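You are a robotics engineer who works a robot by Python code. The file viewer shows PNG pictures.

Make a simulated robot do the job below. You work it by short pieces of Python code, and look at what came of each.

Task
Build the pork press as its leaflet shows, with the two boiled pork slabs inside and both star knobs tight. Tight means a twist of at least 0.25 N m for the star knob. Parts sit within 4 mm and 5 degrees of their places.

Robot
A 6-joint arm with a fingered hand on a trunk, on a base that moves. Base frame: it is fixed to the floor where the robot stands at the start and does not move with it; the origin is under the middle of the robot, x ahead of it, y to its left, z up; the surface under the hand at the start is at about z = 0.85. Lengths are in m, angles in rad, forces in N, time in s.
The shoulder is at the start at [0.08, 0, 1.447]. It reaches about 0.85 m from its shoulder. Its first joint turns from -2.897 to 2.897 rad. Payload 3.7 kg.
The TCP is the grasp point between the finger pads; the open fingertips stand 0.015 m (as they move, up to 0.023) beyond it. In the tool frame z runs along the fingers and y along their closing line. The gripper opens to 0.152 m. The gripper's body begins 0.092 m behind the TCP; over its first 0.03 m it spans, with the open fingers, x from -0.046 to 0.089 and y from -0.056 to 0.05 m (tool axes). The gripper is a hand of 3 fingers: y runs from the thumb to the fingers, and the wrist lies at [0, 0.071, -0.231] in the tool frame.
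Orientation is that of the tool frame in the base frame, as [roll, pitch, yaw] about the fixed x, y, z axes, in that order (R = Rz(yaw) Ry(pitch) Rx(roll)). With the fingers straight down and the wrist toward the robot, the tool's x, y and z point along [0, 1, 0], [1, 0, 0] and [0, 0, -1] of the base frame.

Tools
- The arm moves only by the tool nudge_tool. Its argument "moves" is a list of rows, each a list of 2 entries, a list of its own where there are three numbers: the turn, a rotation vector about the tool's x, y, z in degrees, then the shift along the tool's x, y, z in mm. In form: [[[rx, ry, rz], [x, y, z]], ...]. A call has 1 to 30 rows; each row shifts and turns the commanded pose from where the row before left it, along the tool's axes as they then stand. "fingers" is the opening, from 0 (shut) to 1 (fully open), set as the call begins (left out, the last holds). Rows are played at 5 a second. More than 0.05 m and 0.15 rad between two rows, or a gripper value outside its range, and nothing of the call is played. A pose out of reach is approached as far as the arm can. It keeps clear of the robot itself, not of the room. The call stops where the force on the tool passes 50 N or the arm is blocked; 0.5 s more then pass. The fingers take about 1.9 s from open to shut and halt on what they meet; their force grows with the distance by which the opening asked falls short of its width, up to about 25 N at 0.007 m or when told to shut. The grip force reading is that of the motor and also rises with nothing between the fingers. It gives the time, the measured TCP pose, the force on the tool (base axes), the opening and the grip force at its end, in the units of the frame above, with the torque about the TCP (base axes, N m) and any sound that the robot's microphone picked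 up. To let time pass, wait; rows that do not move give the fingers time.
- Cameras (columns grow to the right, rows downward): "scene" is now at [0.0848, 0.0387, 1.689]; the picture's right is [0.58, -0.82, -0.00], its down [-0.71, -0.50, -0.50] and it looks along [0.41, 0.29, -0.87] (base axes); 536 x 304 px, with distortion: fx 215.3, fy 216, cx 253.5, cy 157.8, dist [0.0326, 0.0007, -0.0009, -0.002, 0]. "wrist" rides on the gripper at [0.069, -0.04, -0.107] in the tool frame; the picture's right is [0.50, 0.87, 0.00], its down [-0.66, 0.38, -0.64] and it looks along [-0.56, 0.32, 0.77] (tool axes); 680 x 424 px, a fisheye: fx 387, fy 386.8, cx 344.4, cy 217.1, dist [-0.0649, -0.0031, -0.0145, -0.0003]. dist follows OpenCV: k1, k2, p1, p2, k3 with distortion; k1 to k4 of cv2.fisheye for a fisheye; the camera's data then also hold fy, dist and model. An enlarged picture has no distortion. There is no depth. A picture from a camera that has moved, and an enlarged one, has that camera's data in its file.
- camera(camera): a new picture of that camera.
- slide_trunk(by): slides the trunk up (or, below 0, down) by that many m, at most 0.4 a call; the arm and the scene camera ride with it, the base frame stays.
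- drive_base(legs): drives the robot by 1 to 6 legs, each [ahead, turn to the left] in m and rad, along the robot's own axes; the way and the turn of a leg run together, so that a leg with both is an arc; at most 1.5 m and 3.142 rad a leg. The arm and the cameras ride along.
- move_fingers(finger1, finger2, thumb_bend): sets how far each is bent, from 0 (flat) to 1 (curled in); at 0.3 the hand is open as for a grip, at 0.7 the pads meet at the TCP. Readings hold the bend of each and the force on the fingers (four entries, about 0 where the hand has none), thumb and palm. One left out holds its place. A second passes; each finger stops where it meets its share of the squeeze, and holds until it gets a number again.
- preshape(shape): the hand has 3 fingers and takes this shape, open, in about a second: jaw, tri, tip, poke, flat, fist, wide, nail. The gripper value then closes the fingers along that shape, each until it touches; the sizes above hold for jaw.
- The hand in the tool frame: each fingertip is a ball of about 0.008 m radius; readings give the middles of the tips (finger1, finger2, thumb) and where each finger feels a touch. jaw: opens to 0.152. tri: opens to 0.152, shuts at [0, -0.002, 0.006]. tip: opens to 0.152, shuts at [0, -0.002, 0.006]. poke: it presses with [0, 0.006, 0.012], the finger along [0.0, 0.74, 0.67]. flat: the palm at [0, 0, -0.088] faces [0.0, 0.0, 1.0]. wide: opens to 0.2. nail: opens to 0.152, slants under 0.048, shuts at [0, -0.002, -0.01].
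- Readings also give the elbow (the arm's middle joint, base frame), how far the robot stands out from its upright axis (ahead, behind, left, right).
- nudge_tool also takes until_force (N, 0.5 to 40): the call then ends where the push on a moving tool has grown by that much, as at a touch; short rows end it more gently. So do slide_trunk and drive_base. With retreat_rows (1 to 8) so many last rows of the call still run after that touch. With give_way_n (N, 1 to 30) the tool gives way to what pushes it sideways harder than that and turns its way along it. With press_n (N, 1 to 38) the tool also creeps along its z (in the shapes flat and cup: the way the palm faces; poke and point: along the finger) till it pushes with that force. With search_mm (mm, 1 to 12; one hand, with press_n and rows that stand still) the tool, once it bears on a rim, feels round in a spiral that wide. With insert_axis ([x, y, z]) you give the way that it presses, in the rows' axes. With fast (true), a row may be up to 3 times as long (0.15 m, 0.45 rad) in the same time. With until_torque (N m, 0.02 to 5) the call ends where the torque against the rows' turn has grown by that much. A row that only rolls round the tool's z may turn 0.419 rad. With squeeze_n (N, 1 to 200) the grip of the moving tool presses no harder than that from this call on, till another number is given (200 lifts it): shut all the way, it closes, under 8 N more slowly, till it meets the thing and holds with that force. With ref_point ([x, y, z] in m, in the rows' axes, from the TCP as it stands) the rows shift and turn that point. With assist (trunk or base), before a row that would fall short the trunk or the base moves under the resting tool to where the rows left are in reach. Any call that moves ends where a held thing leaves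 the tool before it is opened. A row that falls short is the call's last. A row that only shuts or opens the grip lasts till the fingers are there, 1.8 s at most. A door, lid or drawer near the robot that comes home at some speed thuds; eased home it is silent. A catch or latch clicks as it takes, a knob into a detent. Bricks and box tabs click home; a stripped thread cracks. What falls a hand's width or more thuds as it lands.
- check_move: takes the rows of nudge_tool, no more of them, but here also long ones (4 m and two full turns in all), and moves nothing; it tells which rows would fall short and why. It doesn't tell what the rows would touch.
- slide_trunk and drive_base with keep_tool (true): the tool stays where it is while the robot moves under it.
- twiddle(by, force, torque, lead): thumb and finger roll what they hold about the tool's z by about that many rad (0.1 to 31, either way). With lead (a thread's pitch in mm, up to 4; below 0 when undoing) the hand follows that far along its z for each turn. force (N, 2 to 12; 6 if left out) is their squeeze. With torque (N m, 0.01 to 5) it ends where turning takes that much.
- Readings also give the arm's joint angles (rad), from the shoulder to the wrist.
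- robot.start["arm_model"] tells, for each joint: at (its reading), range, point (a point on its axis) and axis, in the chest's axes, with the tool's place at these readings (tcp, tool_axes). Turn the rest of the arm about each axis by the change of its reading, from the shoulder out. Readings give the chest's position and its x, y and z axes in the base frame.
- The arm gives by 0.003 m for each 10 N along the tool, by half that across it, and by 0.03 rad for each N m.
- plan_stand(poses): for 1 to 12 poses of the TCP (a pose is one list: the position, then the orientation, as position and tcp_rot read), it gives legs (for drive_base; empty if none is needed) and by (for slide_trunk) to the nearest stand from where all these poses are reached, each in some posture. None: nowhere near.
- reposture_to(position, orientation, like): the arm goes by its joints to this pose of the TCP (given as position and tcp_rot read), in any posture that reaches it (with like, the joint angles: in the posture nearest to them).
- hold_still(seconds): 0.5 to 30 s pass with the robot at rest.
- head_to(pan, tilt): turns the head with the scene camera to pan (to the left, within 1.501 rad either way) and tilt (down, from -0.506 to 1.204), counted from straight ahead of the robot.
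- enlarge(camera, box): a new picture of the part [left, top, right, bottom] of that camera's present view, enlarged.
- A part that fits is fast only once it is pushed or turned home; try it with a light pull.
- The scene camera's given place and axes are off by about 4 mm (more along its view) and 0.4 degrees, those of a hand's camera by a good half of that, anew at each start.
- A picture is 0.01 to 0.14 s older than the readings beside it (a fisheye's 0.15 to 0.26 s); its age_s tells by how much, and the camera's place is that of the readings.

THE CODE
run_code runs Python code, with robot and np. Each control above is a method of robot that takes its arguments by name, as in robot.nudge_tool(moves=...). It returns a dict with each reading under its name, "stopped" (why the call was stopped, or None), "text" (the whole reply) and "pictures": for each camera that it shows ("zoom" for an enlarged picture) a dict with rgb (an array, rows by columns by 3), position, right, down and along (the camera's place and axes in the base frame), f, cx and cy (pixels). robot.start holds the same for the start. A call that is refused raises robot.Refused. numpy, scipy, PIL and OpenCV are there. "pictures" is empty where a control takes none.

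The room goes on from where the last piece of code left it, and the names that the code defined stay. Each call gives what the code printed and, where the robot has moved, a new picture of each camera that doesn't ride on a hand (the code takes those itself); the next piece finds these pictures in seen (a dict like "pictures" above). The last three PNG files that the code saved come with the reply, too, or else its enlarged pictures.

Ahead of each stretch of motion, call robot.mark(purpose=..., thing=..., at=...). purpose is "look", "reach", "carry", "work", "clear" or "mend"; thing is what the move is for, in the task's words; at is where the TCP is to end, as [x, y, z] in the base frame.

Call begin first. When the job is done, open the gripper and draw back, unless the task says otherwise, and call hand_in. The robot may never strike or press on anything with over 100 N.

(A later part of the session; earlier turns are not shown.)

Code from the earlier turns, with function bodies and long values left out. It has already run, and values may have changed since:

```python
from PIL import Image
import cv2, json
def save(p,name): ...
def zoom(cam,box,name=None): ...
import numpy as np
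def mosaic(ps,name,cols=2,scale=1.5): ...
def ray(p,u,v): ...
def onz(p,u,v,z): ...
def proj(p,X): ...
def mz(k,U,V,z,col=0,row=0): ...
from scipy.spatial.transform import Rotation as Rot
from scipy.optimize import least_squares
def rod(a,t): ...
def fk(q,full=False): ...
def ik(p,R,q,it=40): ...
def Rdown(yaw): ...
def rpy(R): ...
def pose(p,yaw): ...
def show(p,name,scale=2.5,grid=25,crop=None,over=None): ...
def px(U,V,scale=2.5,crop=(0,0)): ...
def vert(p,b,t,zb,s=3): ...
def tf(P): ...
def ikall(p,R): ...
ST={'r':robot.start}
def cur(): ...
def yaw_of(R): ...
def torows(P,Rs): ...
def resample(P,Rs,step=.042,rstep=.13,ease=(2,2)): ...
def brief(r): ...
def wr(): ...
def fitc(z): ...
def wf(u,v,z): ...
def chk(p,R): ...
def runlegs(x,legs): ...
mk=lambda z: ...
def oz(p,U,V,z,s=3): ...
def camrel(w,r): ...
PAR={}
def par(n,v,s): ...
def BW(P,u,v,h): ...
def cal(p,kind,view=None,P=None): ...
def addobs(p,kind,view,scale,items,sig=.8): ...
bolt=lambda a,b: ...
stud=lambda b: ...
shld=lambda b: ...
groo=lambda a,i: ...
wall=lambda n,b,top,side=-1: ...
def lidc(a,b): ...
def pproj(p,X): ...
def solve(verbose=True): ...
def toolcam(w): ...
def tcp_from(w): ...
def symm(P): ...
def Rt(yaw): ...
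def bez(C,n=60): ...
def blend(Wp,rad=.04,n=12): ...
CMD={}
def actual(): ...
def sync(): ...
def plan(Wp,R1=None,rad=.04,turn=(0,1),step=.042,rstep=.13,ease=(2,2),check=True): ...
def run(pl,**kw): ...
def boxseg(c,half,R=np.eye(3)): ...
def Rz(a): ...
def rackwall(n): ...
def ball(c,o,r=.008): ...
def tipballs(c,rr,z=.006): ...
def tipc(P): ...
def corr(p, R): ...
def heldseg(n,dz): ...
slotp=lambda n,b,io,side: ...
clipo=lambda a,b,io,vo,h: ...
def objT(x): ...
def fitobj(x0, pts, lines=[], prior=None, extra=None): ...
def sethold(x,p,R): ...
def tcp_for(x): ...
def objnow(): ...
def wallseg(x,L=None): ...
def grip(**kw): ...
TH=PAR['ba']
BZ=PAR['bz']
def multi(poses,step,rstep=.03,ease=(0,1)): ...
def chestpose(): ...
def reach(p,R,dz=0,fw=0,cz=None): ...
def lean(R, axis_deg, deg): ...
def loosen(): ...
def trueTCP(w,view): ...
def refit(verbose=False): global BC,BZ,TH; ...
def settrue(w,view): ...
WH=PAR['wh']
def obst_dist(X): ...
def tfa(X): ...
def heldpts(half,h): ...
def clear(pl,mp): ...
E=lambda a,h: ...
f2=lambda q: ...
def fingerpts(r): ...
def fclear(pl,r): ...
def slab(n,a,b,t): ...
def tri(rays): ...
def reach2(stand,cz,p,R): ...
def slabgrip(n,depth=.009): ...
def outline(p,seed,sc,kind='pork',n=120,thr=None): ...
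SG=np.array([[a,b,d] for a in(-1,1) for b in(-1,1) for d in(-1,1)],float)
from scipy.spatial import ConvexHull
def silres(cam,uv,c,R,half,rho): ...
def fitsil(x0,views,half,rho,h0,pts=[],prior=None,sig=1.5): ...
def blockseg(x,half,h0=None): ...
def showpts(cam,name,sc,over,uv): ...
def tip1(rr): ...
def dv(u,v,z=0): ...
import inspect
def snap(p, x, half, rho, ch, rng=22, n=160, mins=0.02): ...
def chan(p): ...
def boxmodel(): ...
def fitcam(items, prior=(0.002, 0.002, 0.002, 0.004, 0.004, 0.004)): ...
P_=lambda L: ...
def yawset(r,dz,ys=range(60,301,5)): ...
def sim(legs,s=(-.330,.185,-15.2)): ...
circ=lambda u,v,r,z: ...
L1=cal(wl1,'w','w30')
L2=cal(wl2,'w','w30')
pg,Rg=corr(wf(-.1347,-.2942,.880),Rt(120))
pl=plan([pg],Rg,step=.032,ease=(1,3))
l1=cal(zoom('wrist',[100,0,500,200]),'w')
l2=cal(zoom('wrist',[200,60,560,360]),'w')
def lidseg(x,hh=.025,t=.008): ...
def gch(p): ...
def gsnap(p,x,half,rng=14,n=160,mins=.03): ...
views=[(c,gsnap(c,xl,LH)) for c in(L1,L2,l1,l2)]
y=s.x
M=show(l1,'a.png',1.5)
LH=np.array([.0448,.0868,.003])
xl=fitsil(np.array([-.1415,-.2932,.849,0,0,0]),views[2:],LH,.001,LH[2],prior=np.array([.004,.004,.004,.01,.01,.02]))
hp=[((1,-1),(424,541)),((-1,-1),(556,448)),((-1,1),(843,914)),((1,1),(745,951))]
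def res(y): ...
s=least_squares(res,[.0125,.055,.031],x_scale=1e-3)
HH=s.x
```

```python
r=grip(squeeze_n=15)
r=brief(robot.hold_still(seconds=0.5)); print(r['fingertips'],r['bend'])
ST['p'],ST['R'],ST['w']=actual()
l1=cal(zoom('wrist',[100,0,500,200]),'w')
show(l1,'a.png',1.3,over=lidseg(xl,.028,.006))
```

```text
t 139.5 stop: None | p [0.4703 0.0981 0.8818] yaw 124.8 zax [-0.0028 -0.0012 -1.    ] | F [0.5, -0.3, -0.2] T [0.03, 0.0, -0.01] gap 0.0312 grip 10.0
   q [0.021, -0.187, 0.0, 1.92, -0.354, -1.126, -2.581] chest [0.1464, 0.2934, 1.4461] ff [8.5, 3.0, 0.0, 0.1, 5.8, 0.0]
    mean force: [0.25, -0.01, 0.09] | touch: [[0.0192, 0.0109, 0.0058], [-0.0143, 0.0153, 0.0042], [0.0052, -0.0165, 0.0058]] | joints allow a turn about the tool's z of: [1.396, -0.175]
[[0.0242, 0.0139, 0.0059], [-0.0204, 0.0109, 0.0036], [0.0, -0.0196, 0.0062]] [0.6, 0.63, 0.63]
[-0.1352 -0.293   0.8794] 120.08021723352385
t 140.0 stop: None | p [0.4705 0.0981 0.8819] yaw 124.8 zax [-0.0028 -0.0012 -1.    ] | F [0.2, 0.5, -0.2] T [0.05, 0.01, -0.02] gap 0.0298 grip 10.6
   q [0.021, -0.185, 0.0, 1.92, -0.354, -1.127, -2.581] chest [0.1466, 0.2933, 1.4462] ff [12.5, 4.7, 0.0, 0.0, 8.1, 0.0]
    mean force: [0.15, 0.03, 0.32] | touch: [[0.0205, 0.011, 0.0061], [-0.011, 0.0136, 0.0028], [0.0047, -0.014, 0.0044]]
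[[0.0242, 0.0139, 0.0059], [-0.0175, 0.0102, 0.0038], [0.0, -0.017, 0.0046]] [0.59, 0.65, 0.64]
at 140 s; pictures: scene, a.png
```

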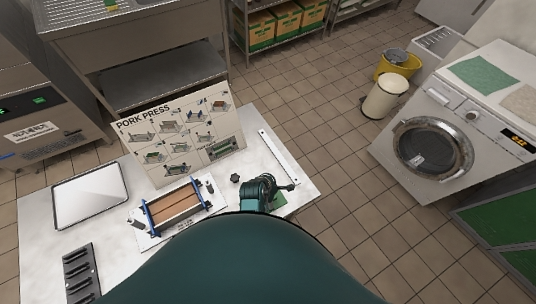

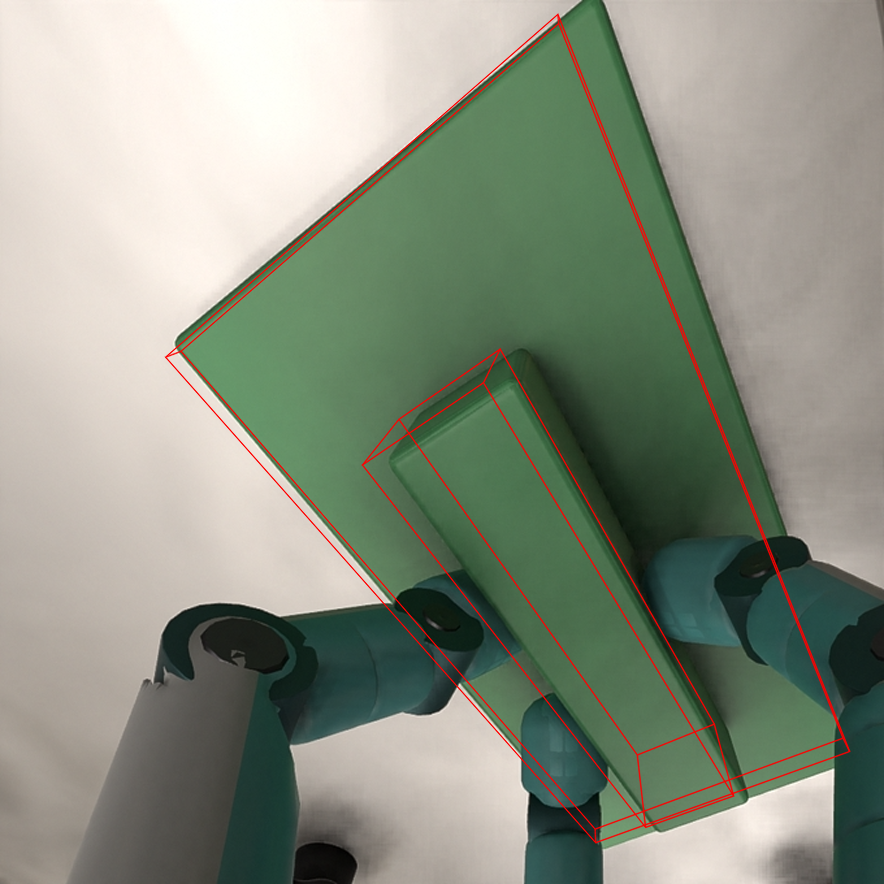

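```python
def fitlid(x0,cams,prior=np.array([.004,.004,.004,.05,.05,.05]),rngs=(40,14,8)):
    x=np.array(x0,float)
    for rg in rngs:
        vs=[(c,gsnap(c,x,LH,rg)) for c in cams]; vs=[v for v in vs if len(v[1])]
        x=fitsil(x,vs,LH,.001,LH[2],prior=prior)
    return x
xl2=fitlid(xl+[-.003,0,.002,0,0,0],[l1])
sethold(xl2,ST['p'],ST['R'])
XB=np.array([.0004,-.0004,0,0,0,0])
pT,RT=tcp_for(XB+[0,0,.942,0,0,0]); print(tf(pT),RT[:,2],yaw_of(RT)-np.degrees(TH))
pl=plan([CMD['p']+[0,0,.07],wf(-.095,-.14,1.0),wf(-.035,-.01,.995),pT+[0,0,.008],pT],RT,rad=[.05,.08,.04,.008],turn=(.1,.8),step=.038)
LP=np.array([[a,b,c] for a in np.linspace(-.045,.045,7) for b in np.linspace(-.087,.087,15) for c in(0,.006)])
print(clear(pl,LP)); print(np.array([tf(p) for p in pl['P']]))
```

```text
pos [-0.145  -0.2927  0.8518] +- [0.0001 0.0001 0.0002] rot deg [ 0.49 -1.73 -0.85] +- [0.21 0.69 0.12] rest [] rms 0.28 max 1.3
pos [-0.1449 -0.2926  0.8519] +- [0.0001 0.0001 0.0002] rot deg [ 0.33 -1.23 -0.9 ] +- [0.18 0.57 0.11] rest [] rms 0.28 max 1.1
pos [-0.1449 -0.2926  0.8519] +- [0.0001 0.0001 0.0002] rot deg [ 0.31 -1.27 -0.88] +- [0.18 0.53 0.1 ] rest [] rms 0.29 max 1.1
[ 0.0109 -0.0005  0.9693] [-0.0219 -0.0085 -0.9997] 120.92268159214692
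13 rows: every row is in reach
[0.108 0.107 0.098 0.08  0.067 0.059 0.051 0.041 0.027 0.012 0.016 0.035 0.037]
[[-0.1345 -0.2936  0.8813]
 [-0.1345 -0.2936  0.8939]
 [-0.134  -0.2918  0.919 ]
 [-0.1295 -0.274   0.9512]
 [-0.1211 -0.2414  0.9678]
 [-0.112  -0.2064  0.9788]
 [-0.1019 -0.1712  0.9881]
 [-0.09   -0.1359  0.9944]
 [-0.0763 -0.1008  0.9975]
 [-0.061  -0.0662  0.9972]
 [-0.0443 -0.0323  0.9955]
 [-0.018  -0.0072  0.9884]
 [ 0.0049 -0.0018  0.9794]
 [ 0.0109 -0.0005  0.9693]]
at 140 s; pictures: scene
```

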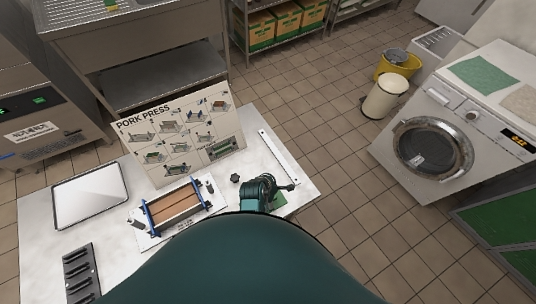

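```python
pl=plan([CMD['p']+[0,0,.07],wf(-.10,-.14,1.01),wf(-.05,.0,1.005),pT+[0,0,.012],pT],RT,rad=[.05,.08,.04,.012],turn=(.1,.8),step=.038)
cl=clear(pl,LP); print(cl)
chk=robot.check_move(moves=pl['rows'])['text']
if cl.min()>.02 and 'every row is in reach' in chk:
    robot.mark(purpose='carry',thing='lid',at=[float(x) for x in pT-[0,0,.033]])
    r=run(pl); print(r['fingertips'])
    xn=objnow()
    l1=cal(zoom('wrist',[100,0,500,200]),'w'); l2=cal(zoom('wrist',[200,60,560,360]),'w')
    zs=cal(zoom('scene',[120,168,235,255]),'s','v7')
    show(l1,'a.png',1.5,over=lidseg(xn,.028,.006)+boxmodel()); show(l2,'b.png',1.5,over=lidseg(xn,.028,.006)+boxmodel()); show(zs,'c.png',2,over=lidseg(xn,.028,.006))
```

```text
14 rows: every row is in reach
[0.108 0.107 0.1   0.084 0.071 0.066 0.061 0.053 0.042 0.031 0.027 0.037 0.04  0.038]
t 143.3 stop: None | p [0.5894 0.4014 0.9692] yaw 125.8 zax [-0.0211 -0.0083 -0.9997] | F [-0.4, -0.1, -1.8] T [-0.02, 0.02, -0.01] gap 0.0286 grip 15.6
   q [-0.976, 0.305, 0.0, 1.667, -0.726, -1.841, -1.909] chest [0.1463, 0.2938, 1.4462] ff [16.7, 5.5, 0.0, 0.1, 11.3, 0.0]
    touch: [[0.0198, 0.0105, 0.0059], [-0.0104, 0.0114, 0.0031], [0.005, -0.0138, 0.0045]] | joints allow a turn about the tool's z of: [0.175, -1.047]
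   true uvz [ 0.0103 -0.0012  0.9699] yaw 120.92 | minus cmd mm [-0.6449 -0.715   0.6013] deg [ 0.   -0.17 -0.  ]
[[0.0242, 0.0139, 0.0059], [-0.0155, 0.0093, 0.0026], [0.0, -0.0159, 0.0048]]
held at [-0.0002 -0.0011  0.9426] rot [-0.01 -0.17 -0.  ]
at 143 s; pictures: scene, a.png, b.png, c.png
```

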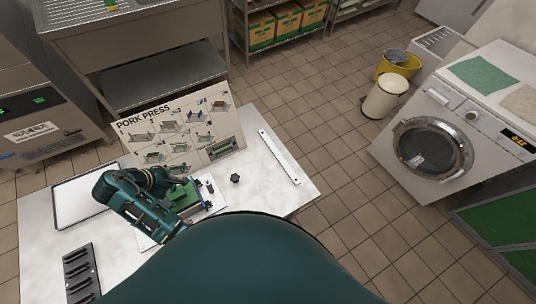

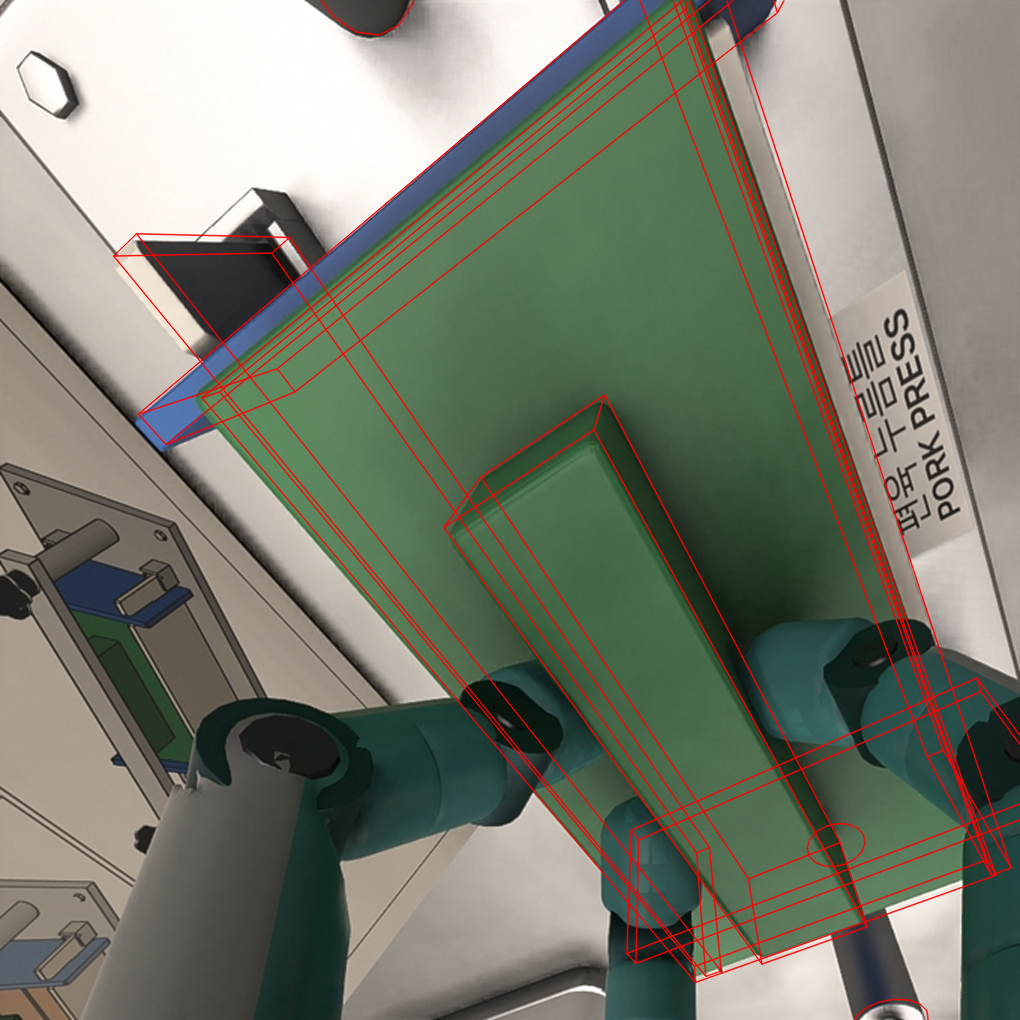

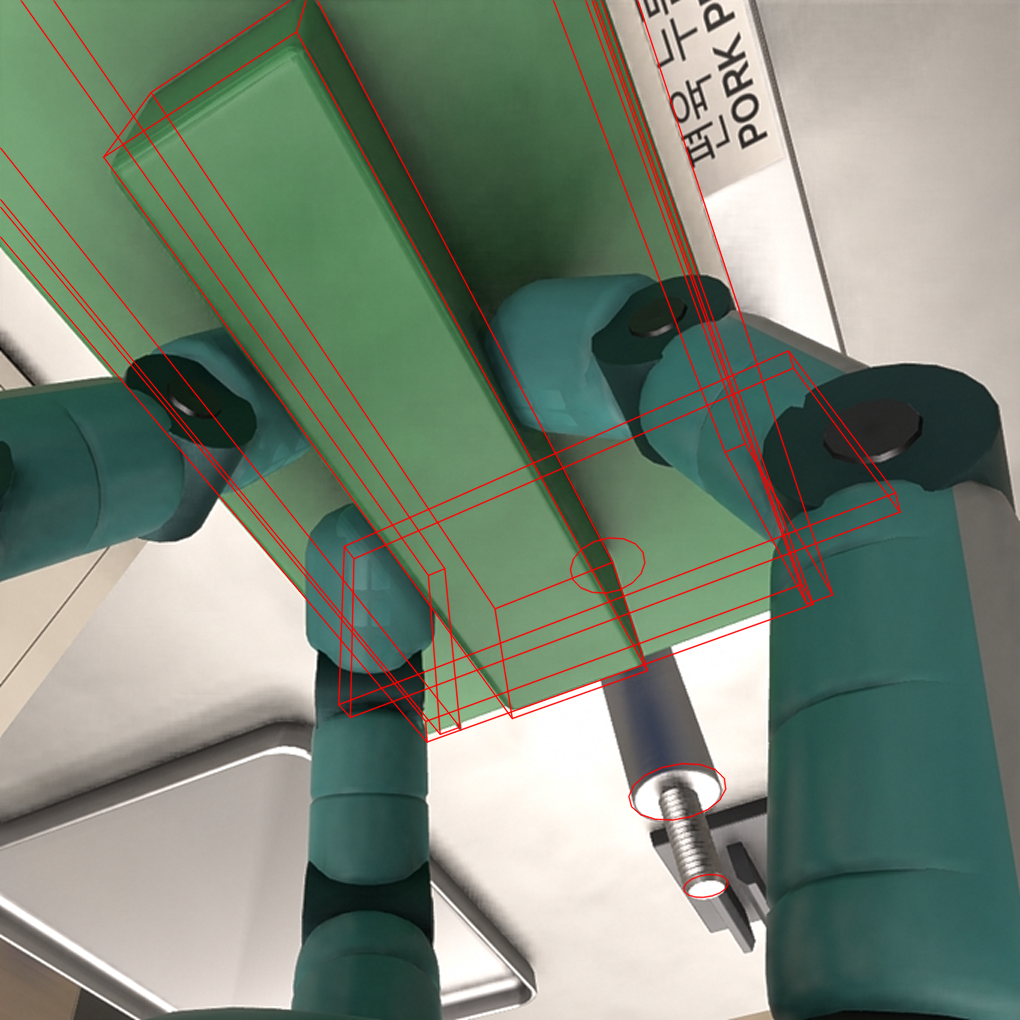

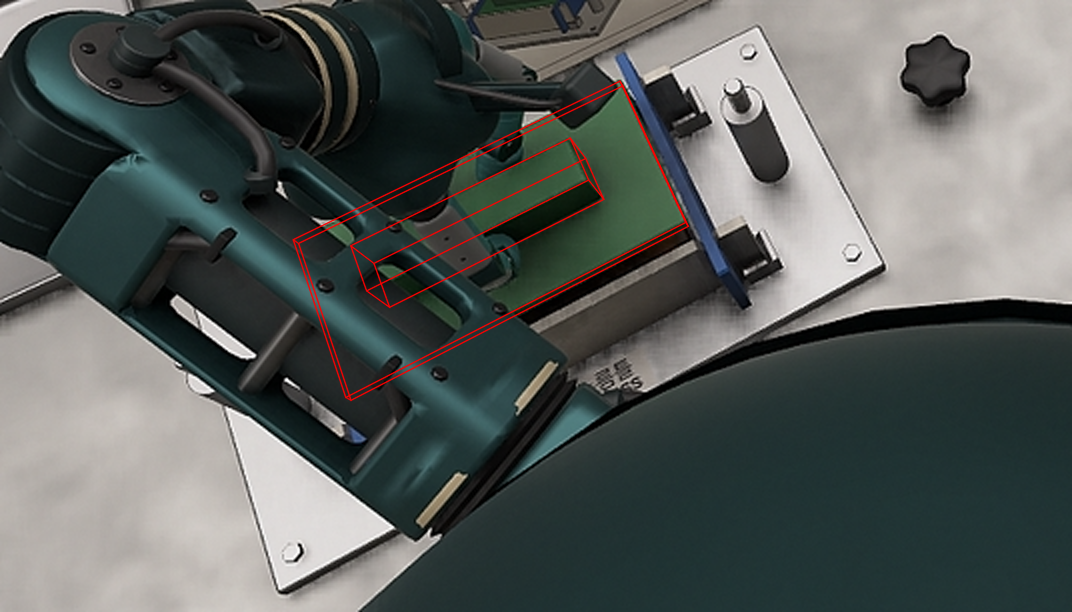

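```python
l3=cal(zoom('wrist',[130,0,450,60]),'w'); l4=cal(zoom('wrist',[400,240,540,360]),'w')
show(l3,'a.png',1.6); show(l1,'b.png',1.6); show(l4,'c.png',1.2)
```

```text
at 143 s; pictures: a.png, b.png, c.png
```

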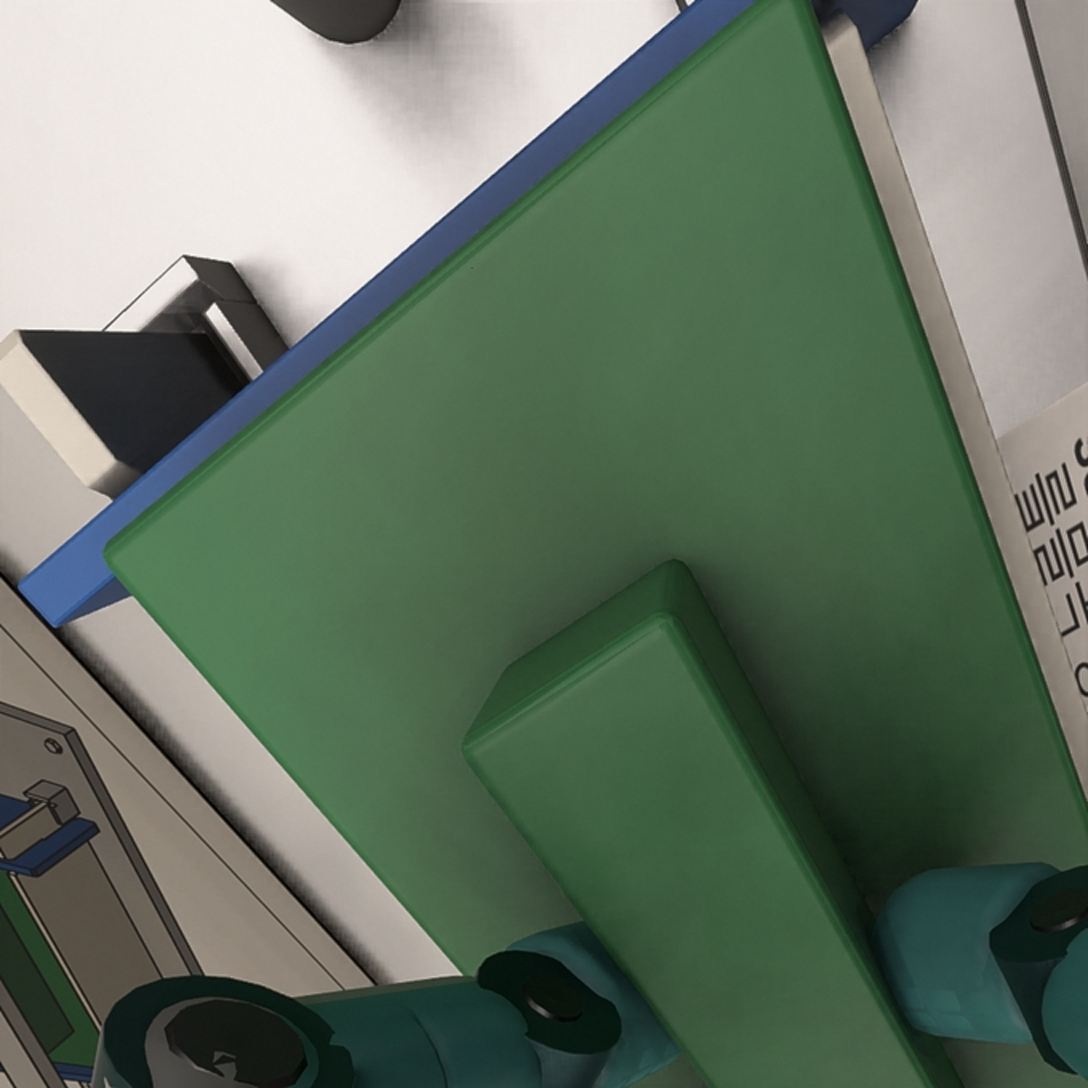

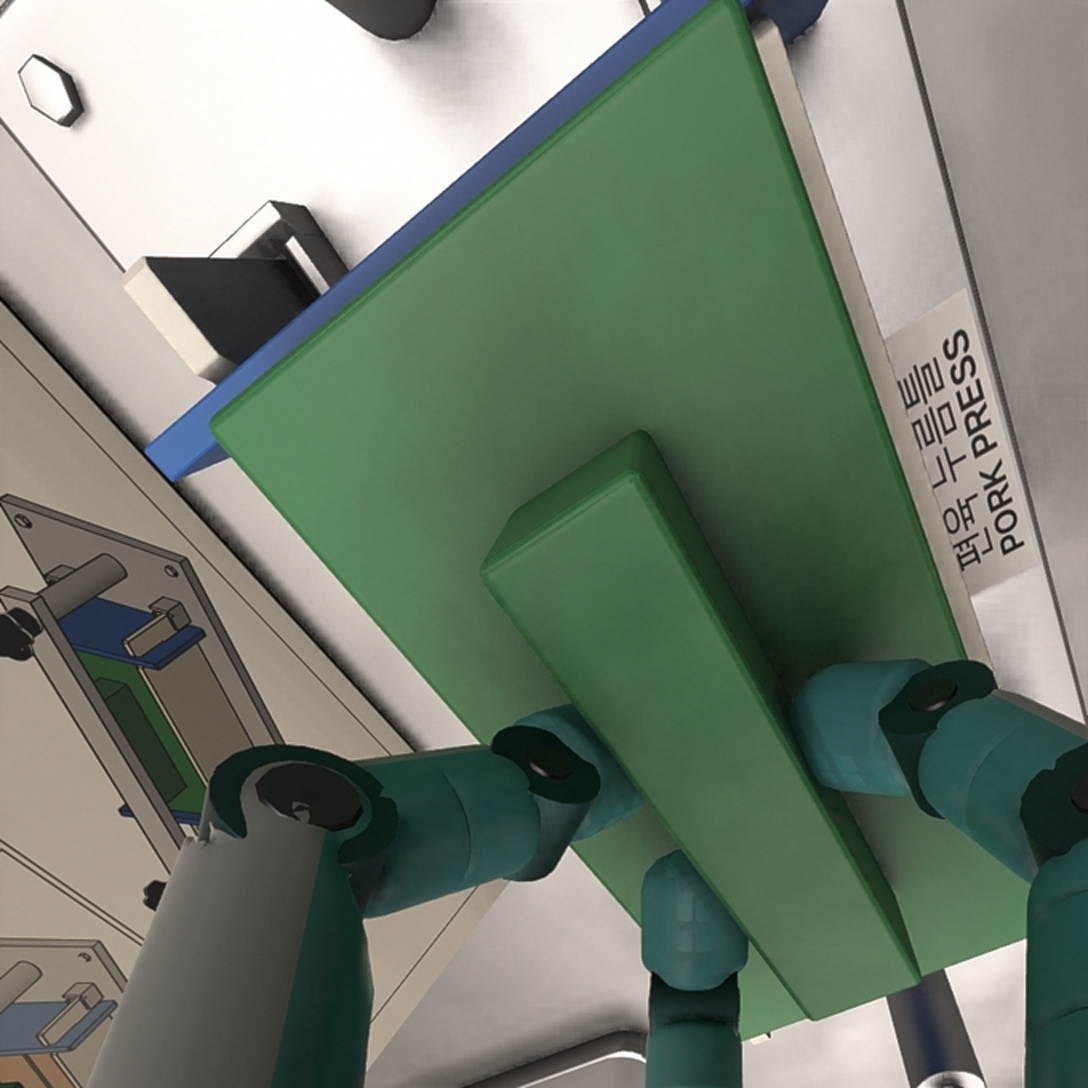

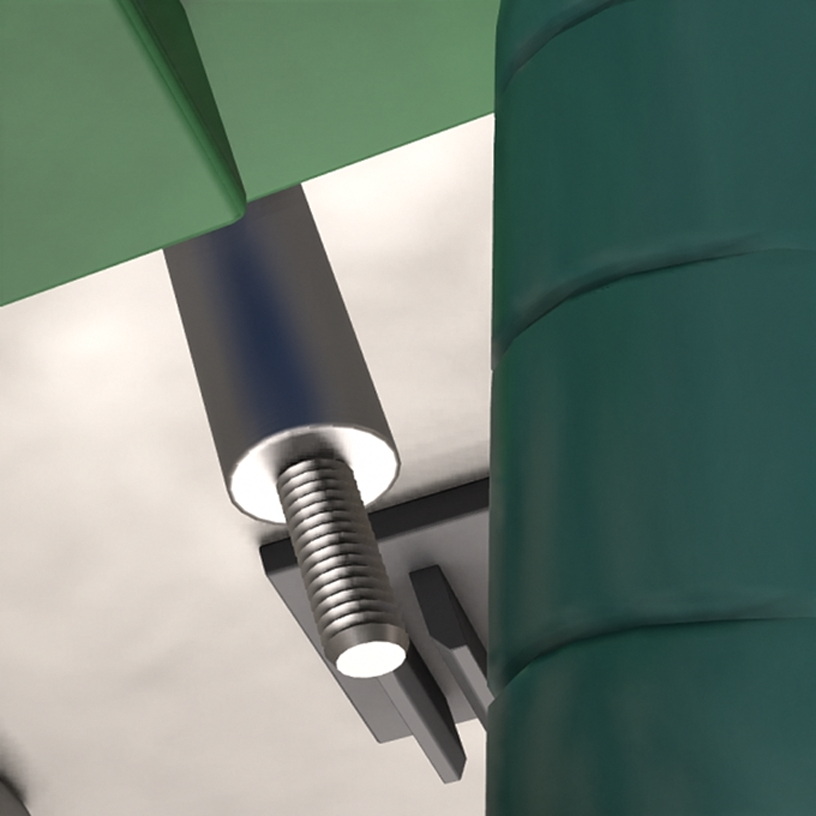

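```python
def fitcam(items,lines=[],prior=(.002,.002,.002,.004,.004,.004)):
    c0=np.array(items[0][0]['position'])
    def mv(cam,x):
        Rr=Rot.from_rotvec(x[3:]).as_matrix(); q=dict(cam)
        q['position']=c0+x[:3]+Rr@(np.array(cam['position'])-c0)
        for k in('right','down','along'): q[k]=Rr@np.array(cam[k])
        return q
    def res(x):
        out=[((pproj(mv(cam,x),np.array([wf(*m) for m,_ in it]))-np.array([px(*q,sc) for _,q in it]))/sg).ravel() for cam,sc,it,sg in items]
        for cam,sc,(A,B),qs,sg in lines:
            cm=mv(cam,x)
            for q in qs:
                o,d=ray(cm,*px(*q,sc)); n=np.cross(wf(*A)-o,wf(*B)-o); n/=np.linalg.norm(n); out.append([n@d/np.linalg.norm(d)*cam['f']/sg])
        return np.concatenate(out+[x/np.array(prior)])
    s=least_squares(res,np.zeros(6),x_scale=1e-3,loss='soft_l1',f_scale=2); x=s.x
    Rr=Rot.from_rotvec(x[3:]).as_matrix(); print('rms %.2f'%np.sqrt((res(x)**2).mean()),'rot',np.degrees(x[3:]).round(2),res(x).round(1))
    return (lambda cam:mv(cam,x)),(lambda p,R:(c0+x[:3]+Rr@(p-c0),Rr@R))
ZT=BZ+WH; PV=PAR['pv']; ZS=BZ+PAR['sh']; ZP=BZ+PAR['ph']
bl=lambda a,b:(a*PAR['bu'],b*PAR['bv'],BZ+PAR['bh'])
it1=[(bl(1,-1),(47,90)),((.0697,-.0943,ZT),(144,452)),((.0697,-.0889,ZT),(173,482)),((.0522,-.1117,ZT),(122,280)),((.0468,-.1117,ZT),(143,257))]
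it2=[((0,PV,ZS),(371,658)),((0,PV,ZP),(315,474))]
ln=[(l1,1.6,((-.07,-.0946,ZT),(.07,-.0946,ZT)),[(215,384),(347,270),(661,0)],.7),(l1,1.6,((-.0518,-.09,ZT),(-.0518,.09,ZT)),[(787,45),(885,338),(970,598)],1)]
mvc,mvp=fitcam([(l1,1.6,it1,1.),(l4,1.2,it2,2.5)],ln)
rd=(ST['p'].copy(),ST['R'].copy())
ST['p'],ST['R']=mvp(*rd); print('true-read',(tf(ST['p'])-tf(rd[0]))*1000)
xh=fitlid(xn,[mvc(l1),mvc(l2),mvc(l3),mvc(l4)],rngs=(20,8))
sethold(xh,ST['p'],ST['R'])
lidseg=lambda x:(lambda c,R:boxseg(c+R@[0,0,.003],LH,R)+boxseg(c+R@[0,0,.02],[.012,.054,.014],R))(*objT(np.array(x,float)))
show(mvc(l1),'b.png',1.6,over=lidseg(xh)+boxmodel()); show(zs,'c.png',2,over=lidseg(xh))
```

```text
rms 1.17 rot [-0.13  0.02 -0.29] [-0.8 -1.5  2.2 -2.3  0.6 -2.9 -1.3  0.1 -0.8  1.1  0.8  0.3  0.6  0.4  1.2  1.2  0.8 -1.3 -1.3 -0.3 -0.4  0.1 -0.3 -0.5  0.1 -1.3]
true-read [-0.3958 -0.1354 -0.7705]
pos [-0.0005  0.001   0.9407] +- [0.0001 0.0007 0.0003] rot deg [-1.35 -1.99 -0.18] +- [0.23 0.44 0.08] rest [] rms 0.72 max 3.7
pos [-0.0005  0.0014  0.9404] +- [0.0001 0.0006 0.0003] rot deg [-1.44 -2.58 -0.21] +- [0.22 0.28 0.08] rest [] rms 0.73 max 3.9
at 143 s; pictures: b.png, c.png
```

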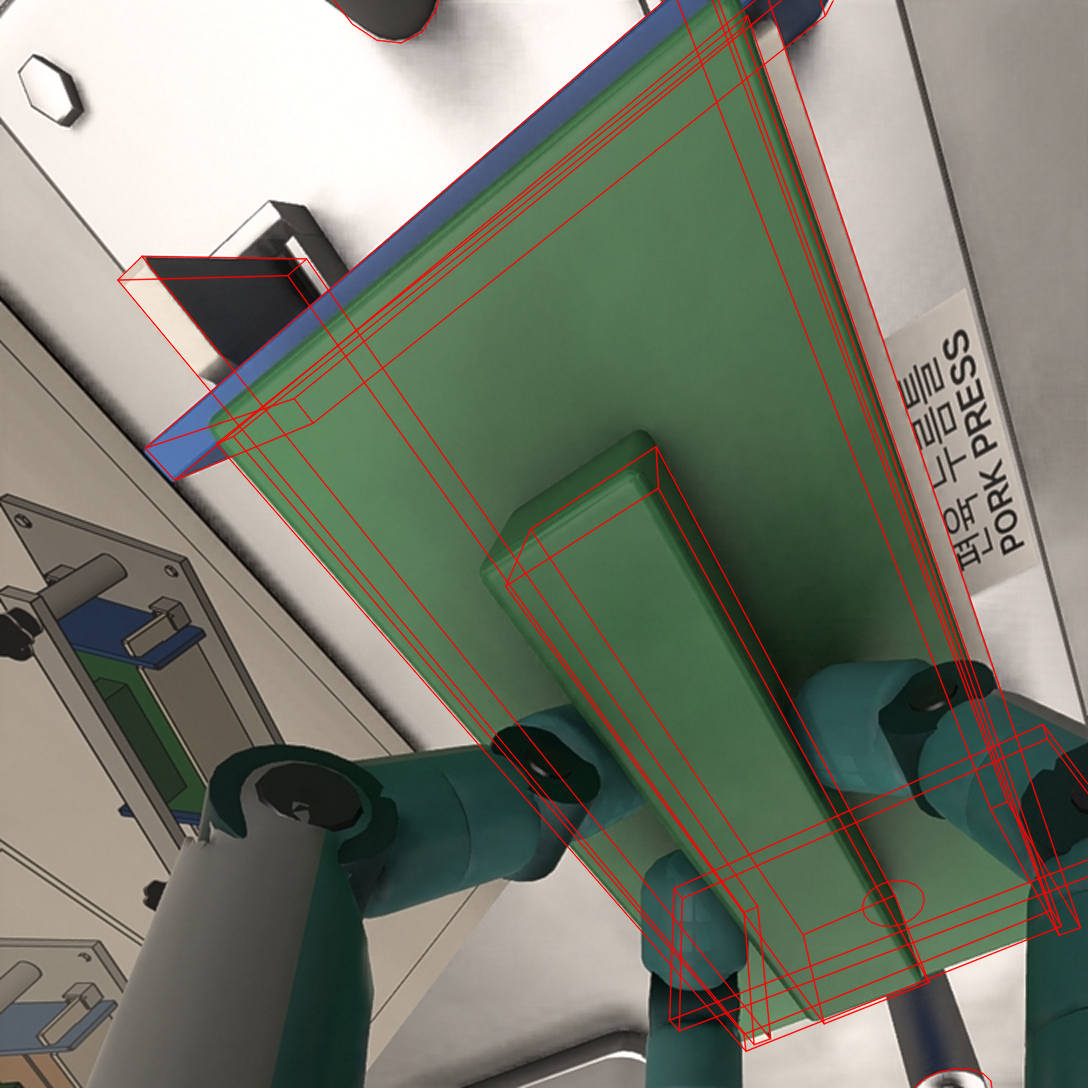

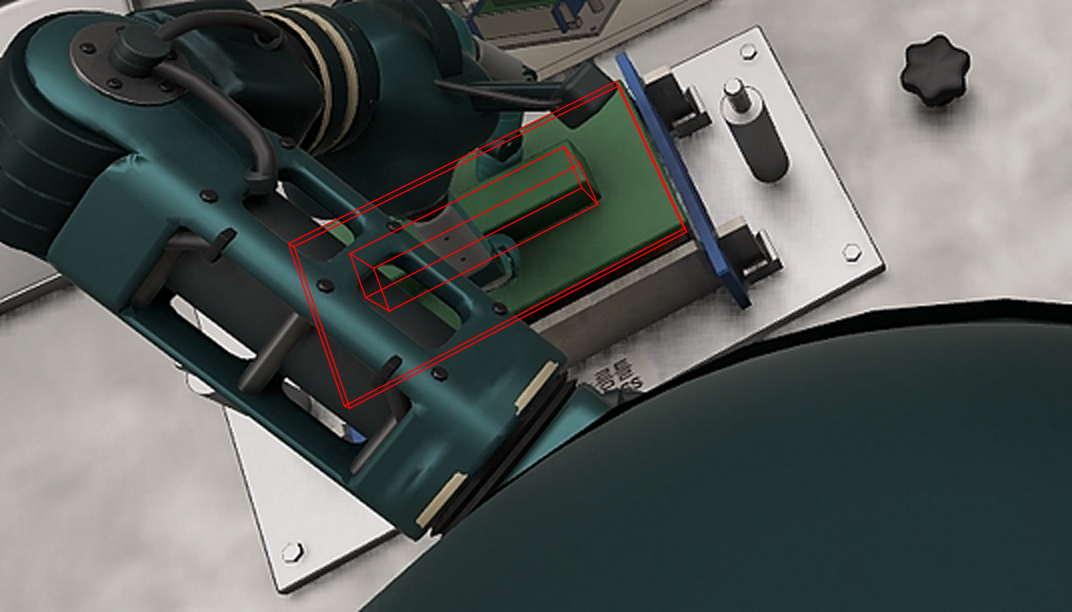

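```python
src=inspect.getsource(gsnap).replace("&(col[:,2]>col[:,1]*.88)).any()","&(col[:,2]>col[:,1]*.88)&(col[:,2]<col[:,1]*1.12)).sum()>10").replace("v=gaussian_filter1d(col[:,0]+col[:,2],2); d=np.abs(v[8:]-v[:-8])","v=gaussian_filter1d(col[:,2],2); d=np.abs(v[8:]-v[:-8])*2")
exec(src)
def fitlid(x0,cams,pts=[],prior=np.array([.004,.004,.004,.05,.05,.05]),rngs=(20,8)):
    x=np.array(x0,float)
    for rg in rngs:
        vs=[(c,gsnap(c,x,LH,rg)) for c in cams]; vs=[v for v in vs if len(v[1])]
        x=fitsil(x,vs,LH,.001,LH[2],pts=pts,prior=prior,sig=1.)
    return x,vs
hpts=lambda cam,sc,qs:[(cam,sc,[((a*HH[0],b*HH[1],HH[2]),q) for (a,b),q in zip([(1,-1),(-1,-1),(-1,1),(1,1)],qs)],.6)]
xh,vs=fitlid(xn,[mvc(l1),mvc(l2),mvc(l3),mvc(l4)],hpts(mvc(l1),1.6,[(481,572),(634,474),(921,981),(812,1020)]))
sethold(xh,ST['p'],ST['R'])
M=show(mvc(l1),'b.png',1.6,over=lidseg(xh))
for u,v in vs[0][1]: cv2.circle(M,(int((u+.5)*1.6),int((v+.5)*1.6)),2,(255,255,0),-1)
Image.fromarray(M).save('b.png')
show(cal(zoom('scene',[165,178,215,222]),'s','v7'),'c.png',2,over=lidseg(xh))
```

```text
pos [-0.0004 -0.0014  0.942 ] +- [0.     0.     0.0001] rot deg [-0.78 -0.43 -0.13] +- [0.06 0.13 0.04] rest [] rms 1.08 max 4.2
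pos [-0.0004 -0.0014  0.9419] +- [0.     0.     0.0001] rot deg [-0.8  -0.48 -0.13] +- [0.06 0.13 0.04] rest [] rms 1.10 max 4.9
at 143 s; pictures: b.png, c.png
```

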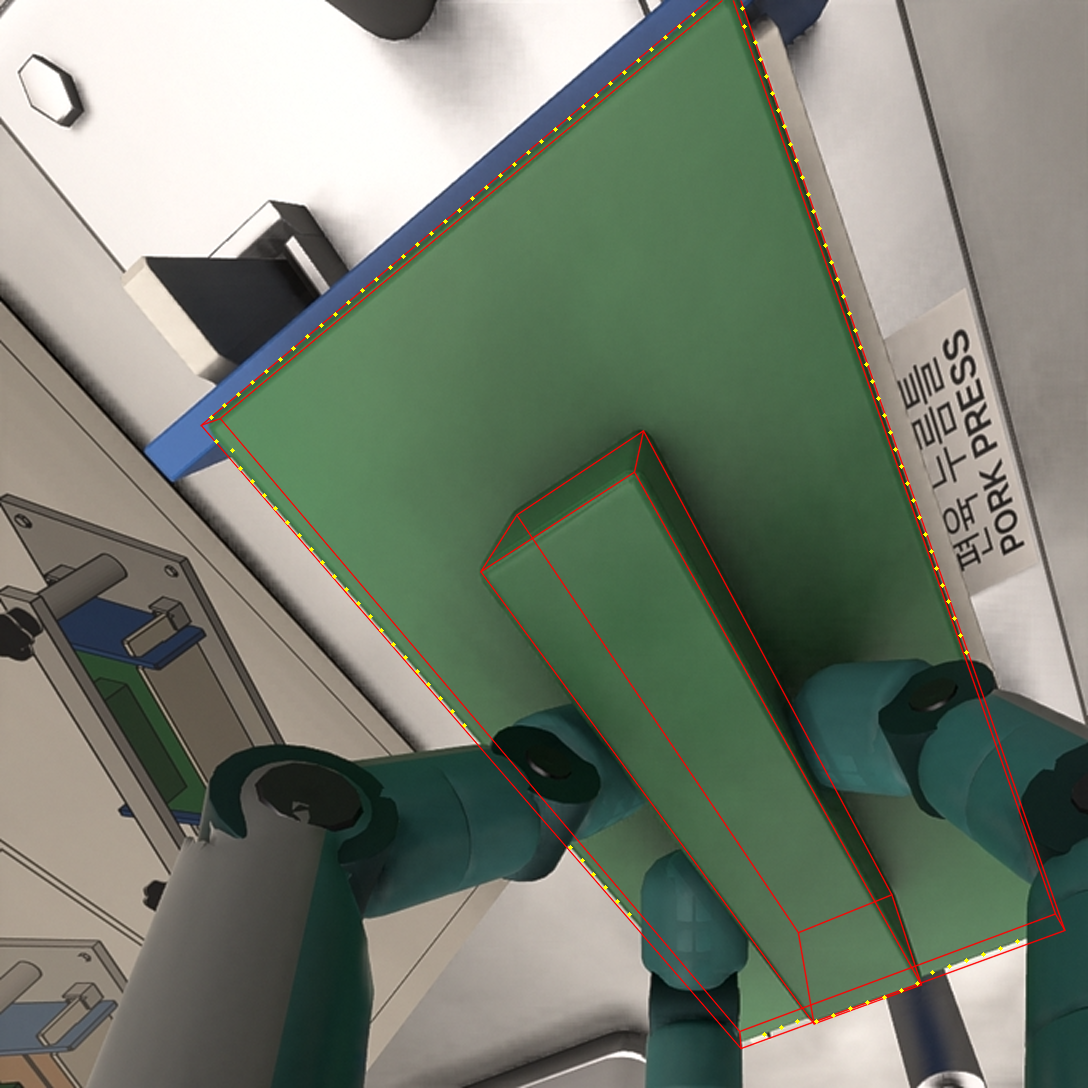

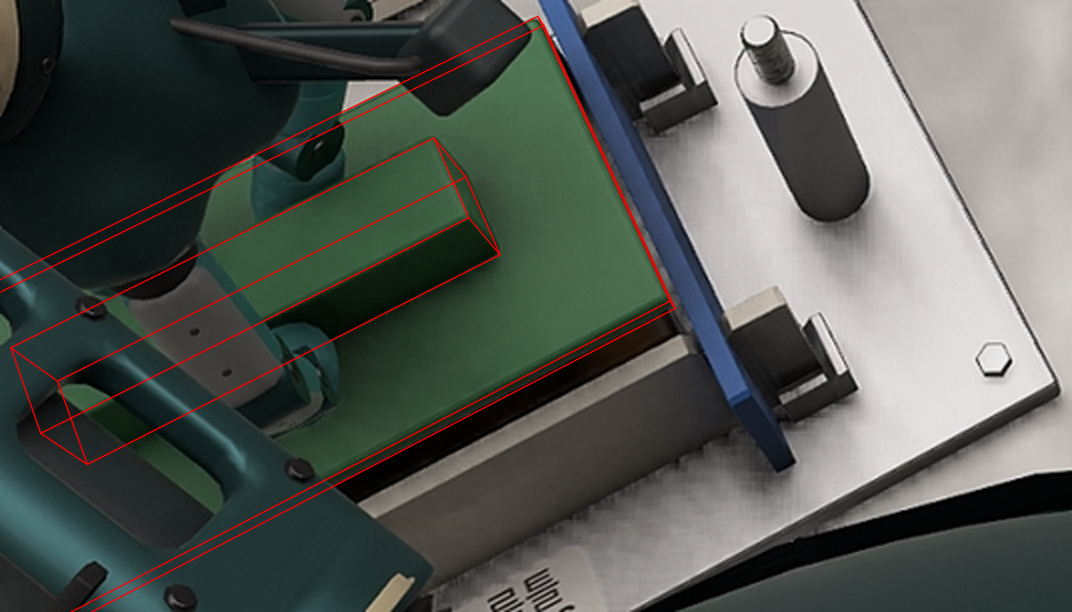

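```python
pa,Ra=corr(*tcp_for(XB+[0,0,.9275,0,0,0]))
pl=multi([(pa,Ra)],.006,ease=(0,1))
r=run(pl,until_force=3); print(r['fingertips'])
xn=objnow()
l1=cal(zoom('wrist',[100,0,500,200]),'w'); l3=cal(zoom('wrist',[130,0,450,60]),'w'); l4=cal(zoom('wrist',[400,240,540,360]),'w'); l2=cal(zoom('wrist',[200,60,560,360]),'w')
zs=cal(zoom('scene',[165,178,215,222]),'s','v7')
show(l1,'a.png',1.6); show(l4,'b.png',1.2); show(zs,'c.png',2)
```

```text
t 144.5 stop: None | p [0.5899 0.4026 0.9551] yaw 125.6 zax [-0.0316  0.0063 -0.9995] | F [0.2, 0.6, -2.1] T [0.03, -0.01, 0.0] gap 0.0301 grip 14.6
   q [-0.965, 0.298, 0.0, 1.627, -0.698, -1.806, -1.88] chest [0.1467, 0.2937, 1.4462] ff [17.5, 5.2, 0.1, 0.1, 12.3, 0.1]
    touch: [[0.0197, 0.0103, 0.0064], [-0.0106, 0.0119, 0.003], [0.0044, -0.014, 0.0052]] | joints allow a turn about the tool's z of: [0.349, -1.047]
   true uvz [ 0.0112 -0.0012  0.955 ] yaw 120.89 | minus cmd mm [-0.7374 -1.3148  0.2569] deg [-0.04  0.02 -0.16]
[[0.0242, 0.0139, 0.0059], [-0.0155, 0.0093, 0.0026], [0.0, -0.0159, 0.0048]]
held at [ 0.0006 -0.0008  0.928 ] rot [0.1  0.17 0.13]
at 144 s; pictures: scene, a.png, b.png, c.png
```

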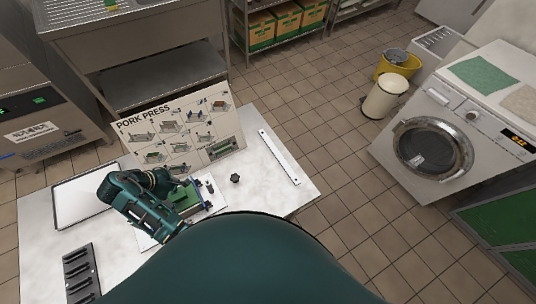

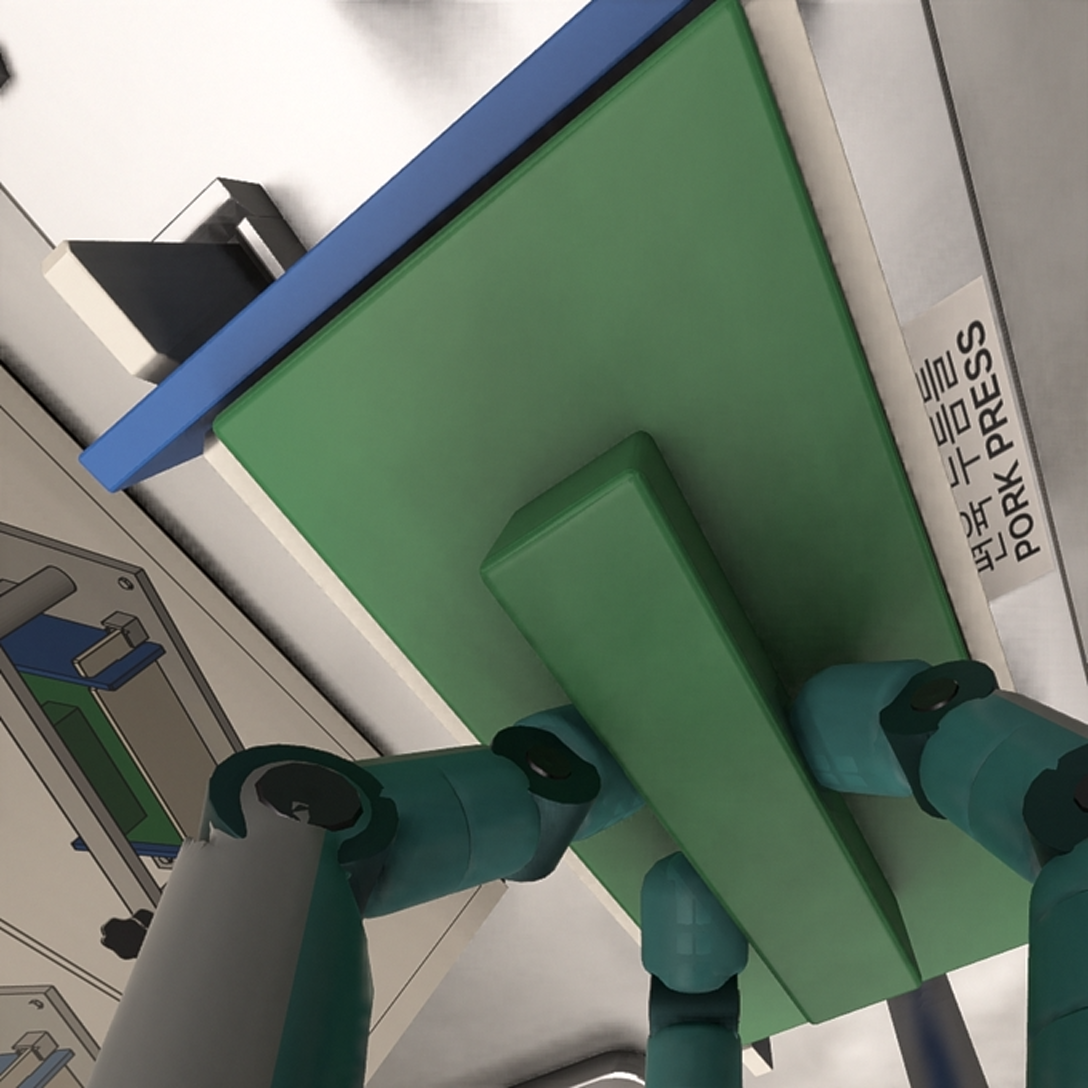

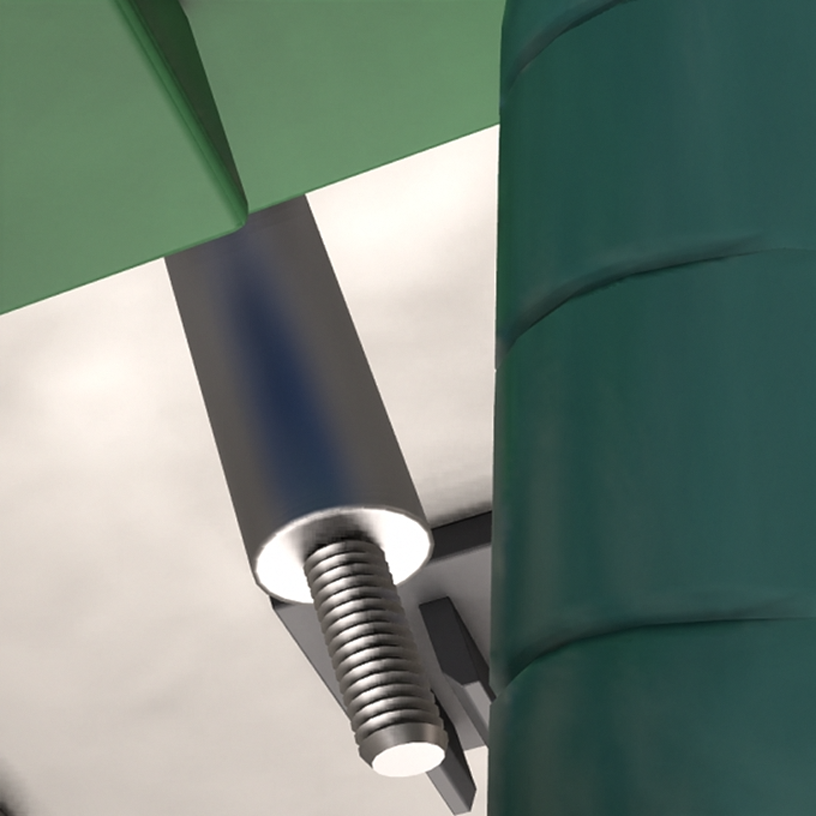

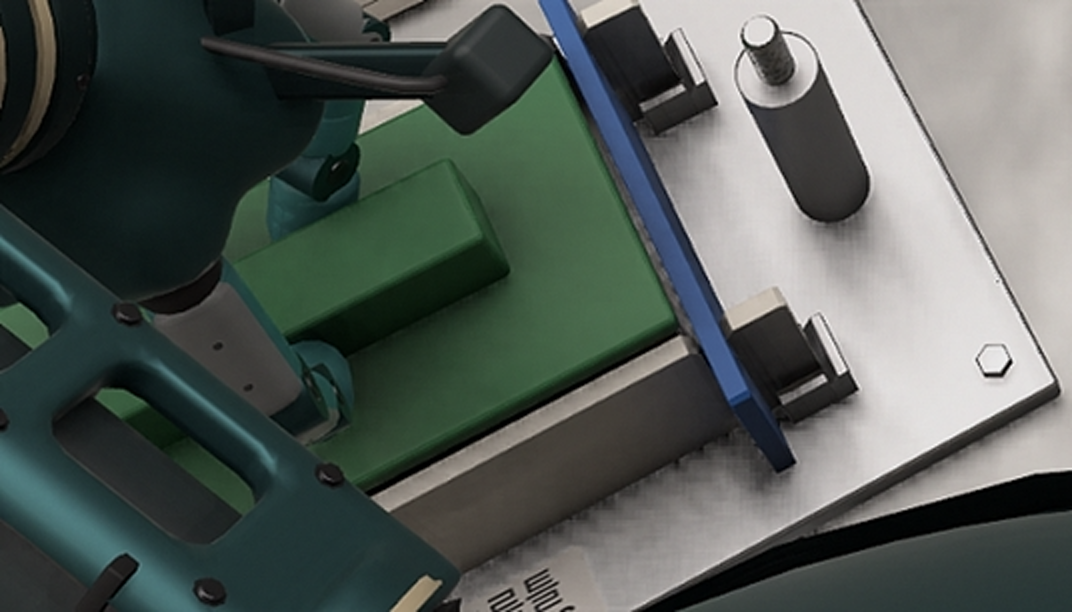

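```python
it1=[((.0697,-.0943,ZT),(79,460)),((.0697,-.0889,ZT),(112,493)),((.0522,-.1117,ZT),(42,266)),((.0468,-.1117,ZT),(66,241))]
it2=[((0,PV,ZS),(408,759)),((0,PV,ZP),(344,556))]
ln=[(l1,1.6,((-.07,-.0946,ZT),(.07,-.0946,ZT)),[(160,384),(306,254),(598,0)],.7),(l1,1.6,((-.07,-.0886,ZT),(.07,-.0886,ZT)),[(300,333),(470,187),(690,2)],.7),
    (l1,1.6,((-.0518,-.09,ZT),(-.0518,.09,ZT)),[(797,2),(902,318),(990,603)],1),(l1,1.6,((.0525,-.09,ZT),(.0525,.09,ZT)),[(205,456),(460,748),(580,880)],1.5)]
mvc,mvp=fitcam([(l1,1.6,it1,1.5),(l4,1.2,it2,2.5)],ln)
rd=(ST['p'].copy(),ST['R'].copy())
ST['p'],ST['R']=mvp(*rd); print('true-read',(tf(ST['p'])-tf(rd[0]))*1000)
xh,vs=fitlid(xn,[mvc(l1),mvc(l2),mvc(l3),mvc(l4)],hpts(mvc(l1),1.6,[(481,572),(634,474),(921,983),(812,1023)]),rngs=(10,6))
M=show(mvc(l1),'b.png',1.6,over=lidseg(xh)+boxmodel())
for u,v in vs[0][1]: cv2.circle(M,(int((u+.5)*1.6),int((v+.5)*1.6)),2,(255,255,0),-1)
Image.fromarray(M).save('b.png')
show(zs,'c.png',2,over=lidseg(xh))
```

```text
rms 0.84 rot [ 0.18 -0.05 -0.12] [ 0.7 -1.4  0.1 -1.8 -1.   0.1 -1.   0.3  0.9  0.1  0.3  0.2 -0.3  0.1 -1.   0.3  1.4  1.2  0.5 -1.8 -1.2  0.1  1.2  0.4 -0.4  0.2 -0.6  0.8 -0.2 -0.5]
true-read [-0.4382  0.6812 -0.9835]
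pos [-0.0001  0.0002  0.9273] +- [0.     0.0001 0.0001] rot deg [0.45 0.15 0.04] +- [0.06 0.13 0.05] rest [] rms 1.22 max 7.0
pos [-0.0001  0.0002  0.9272] +- [0.     0.     0.0001] rot deg [ 0.37  0.27 -0.01] +- [0.05 0.11 0.04] rest [] rms 0.95 max 7.6
at 144 s; pictures: b.png, c.png
```

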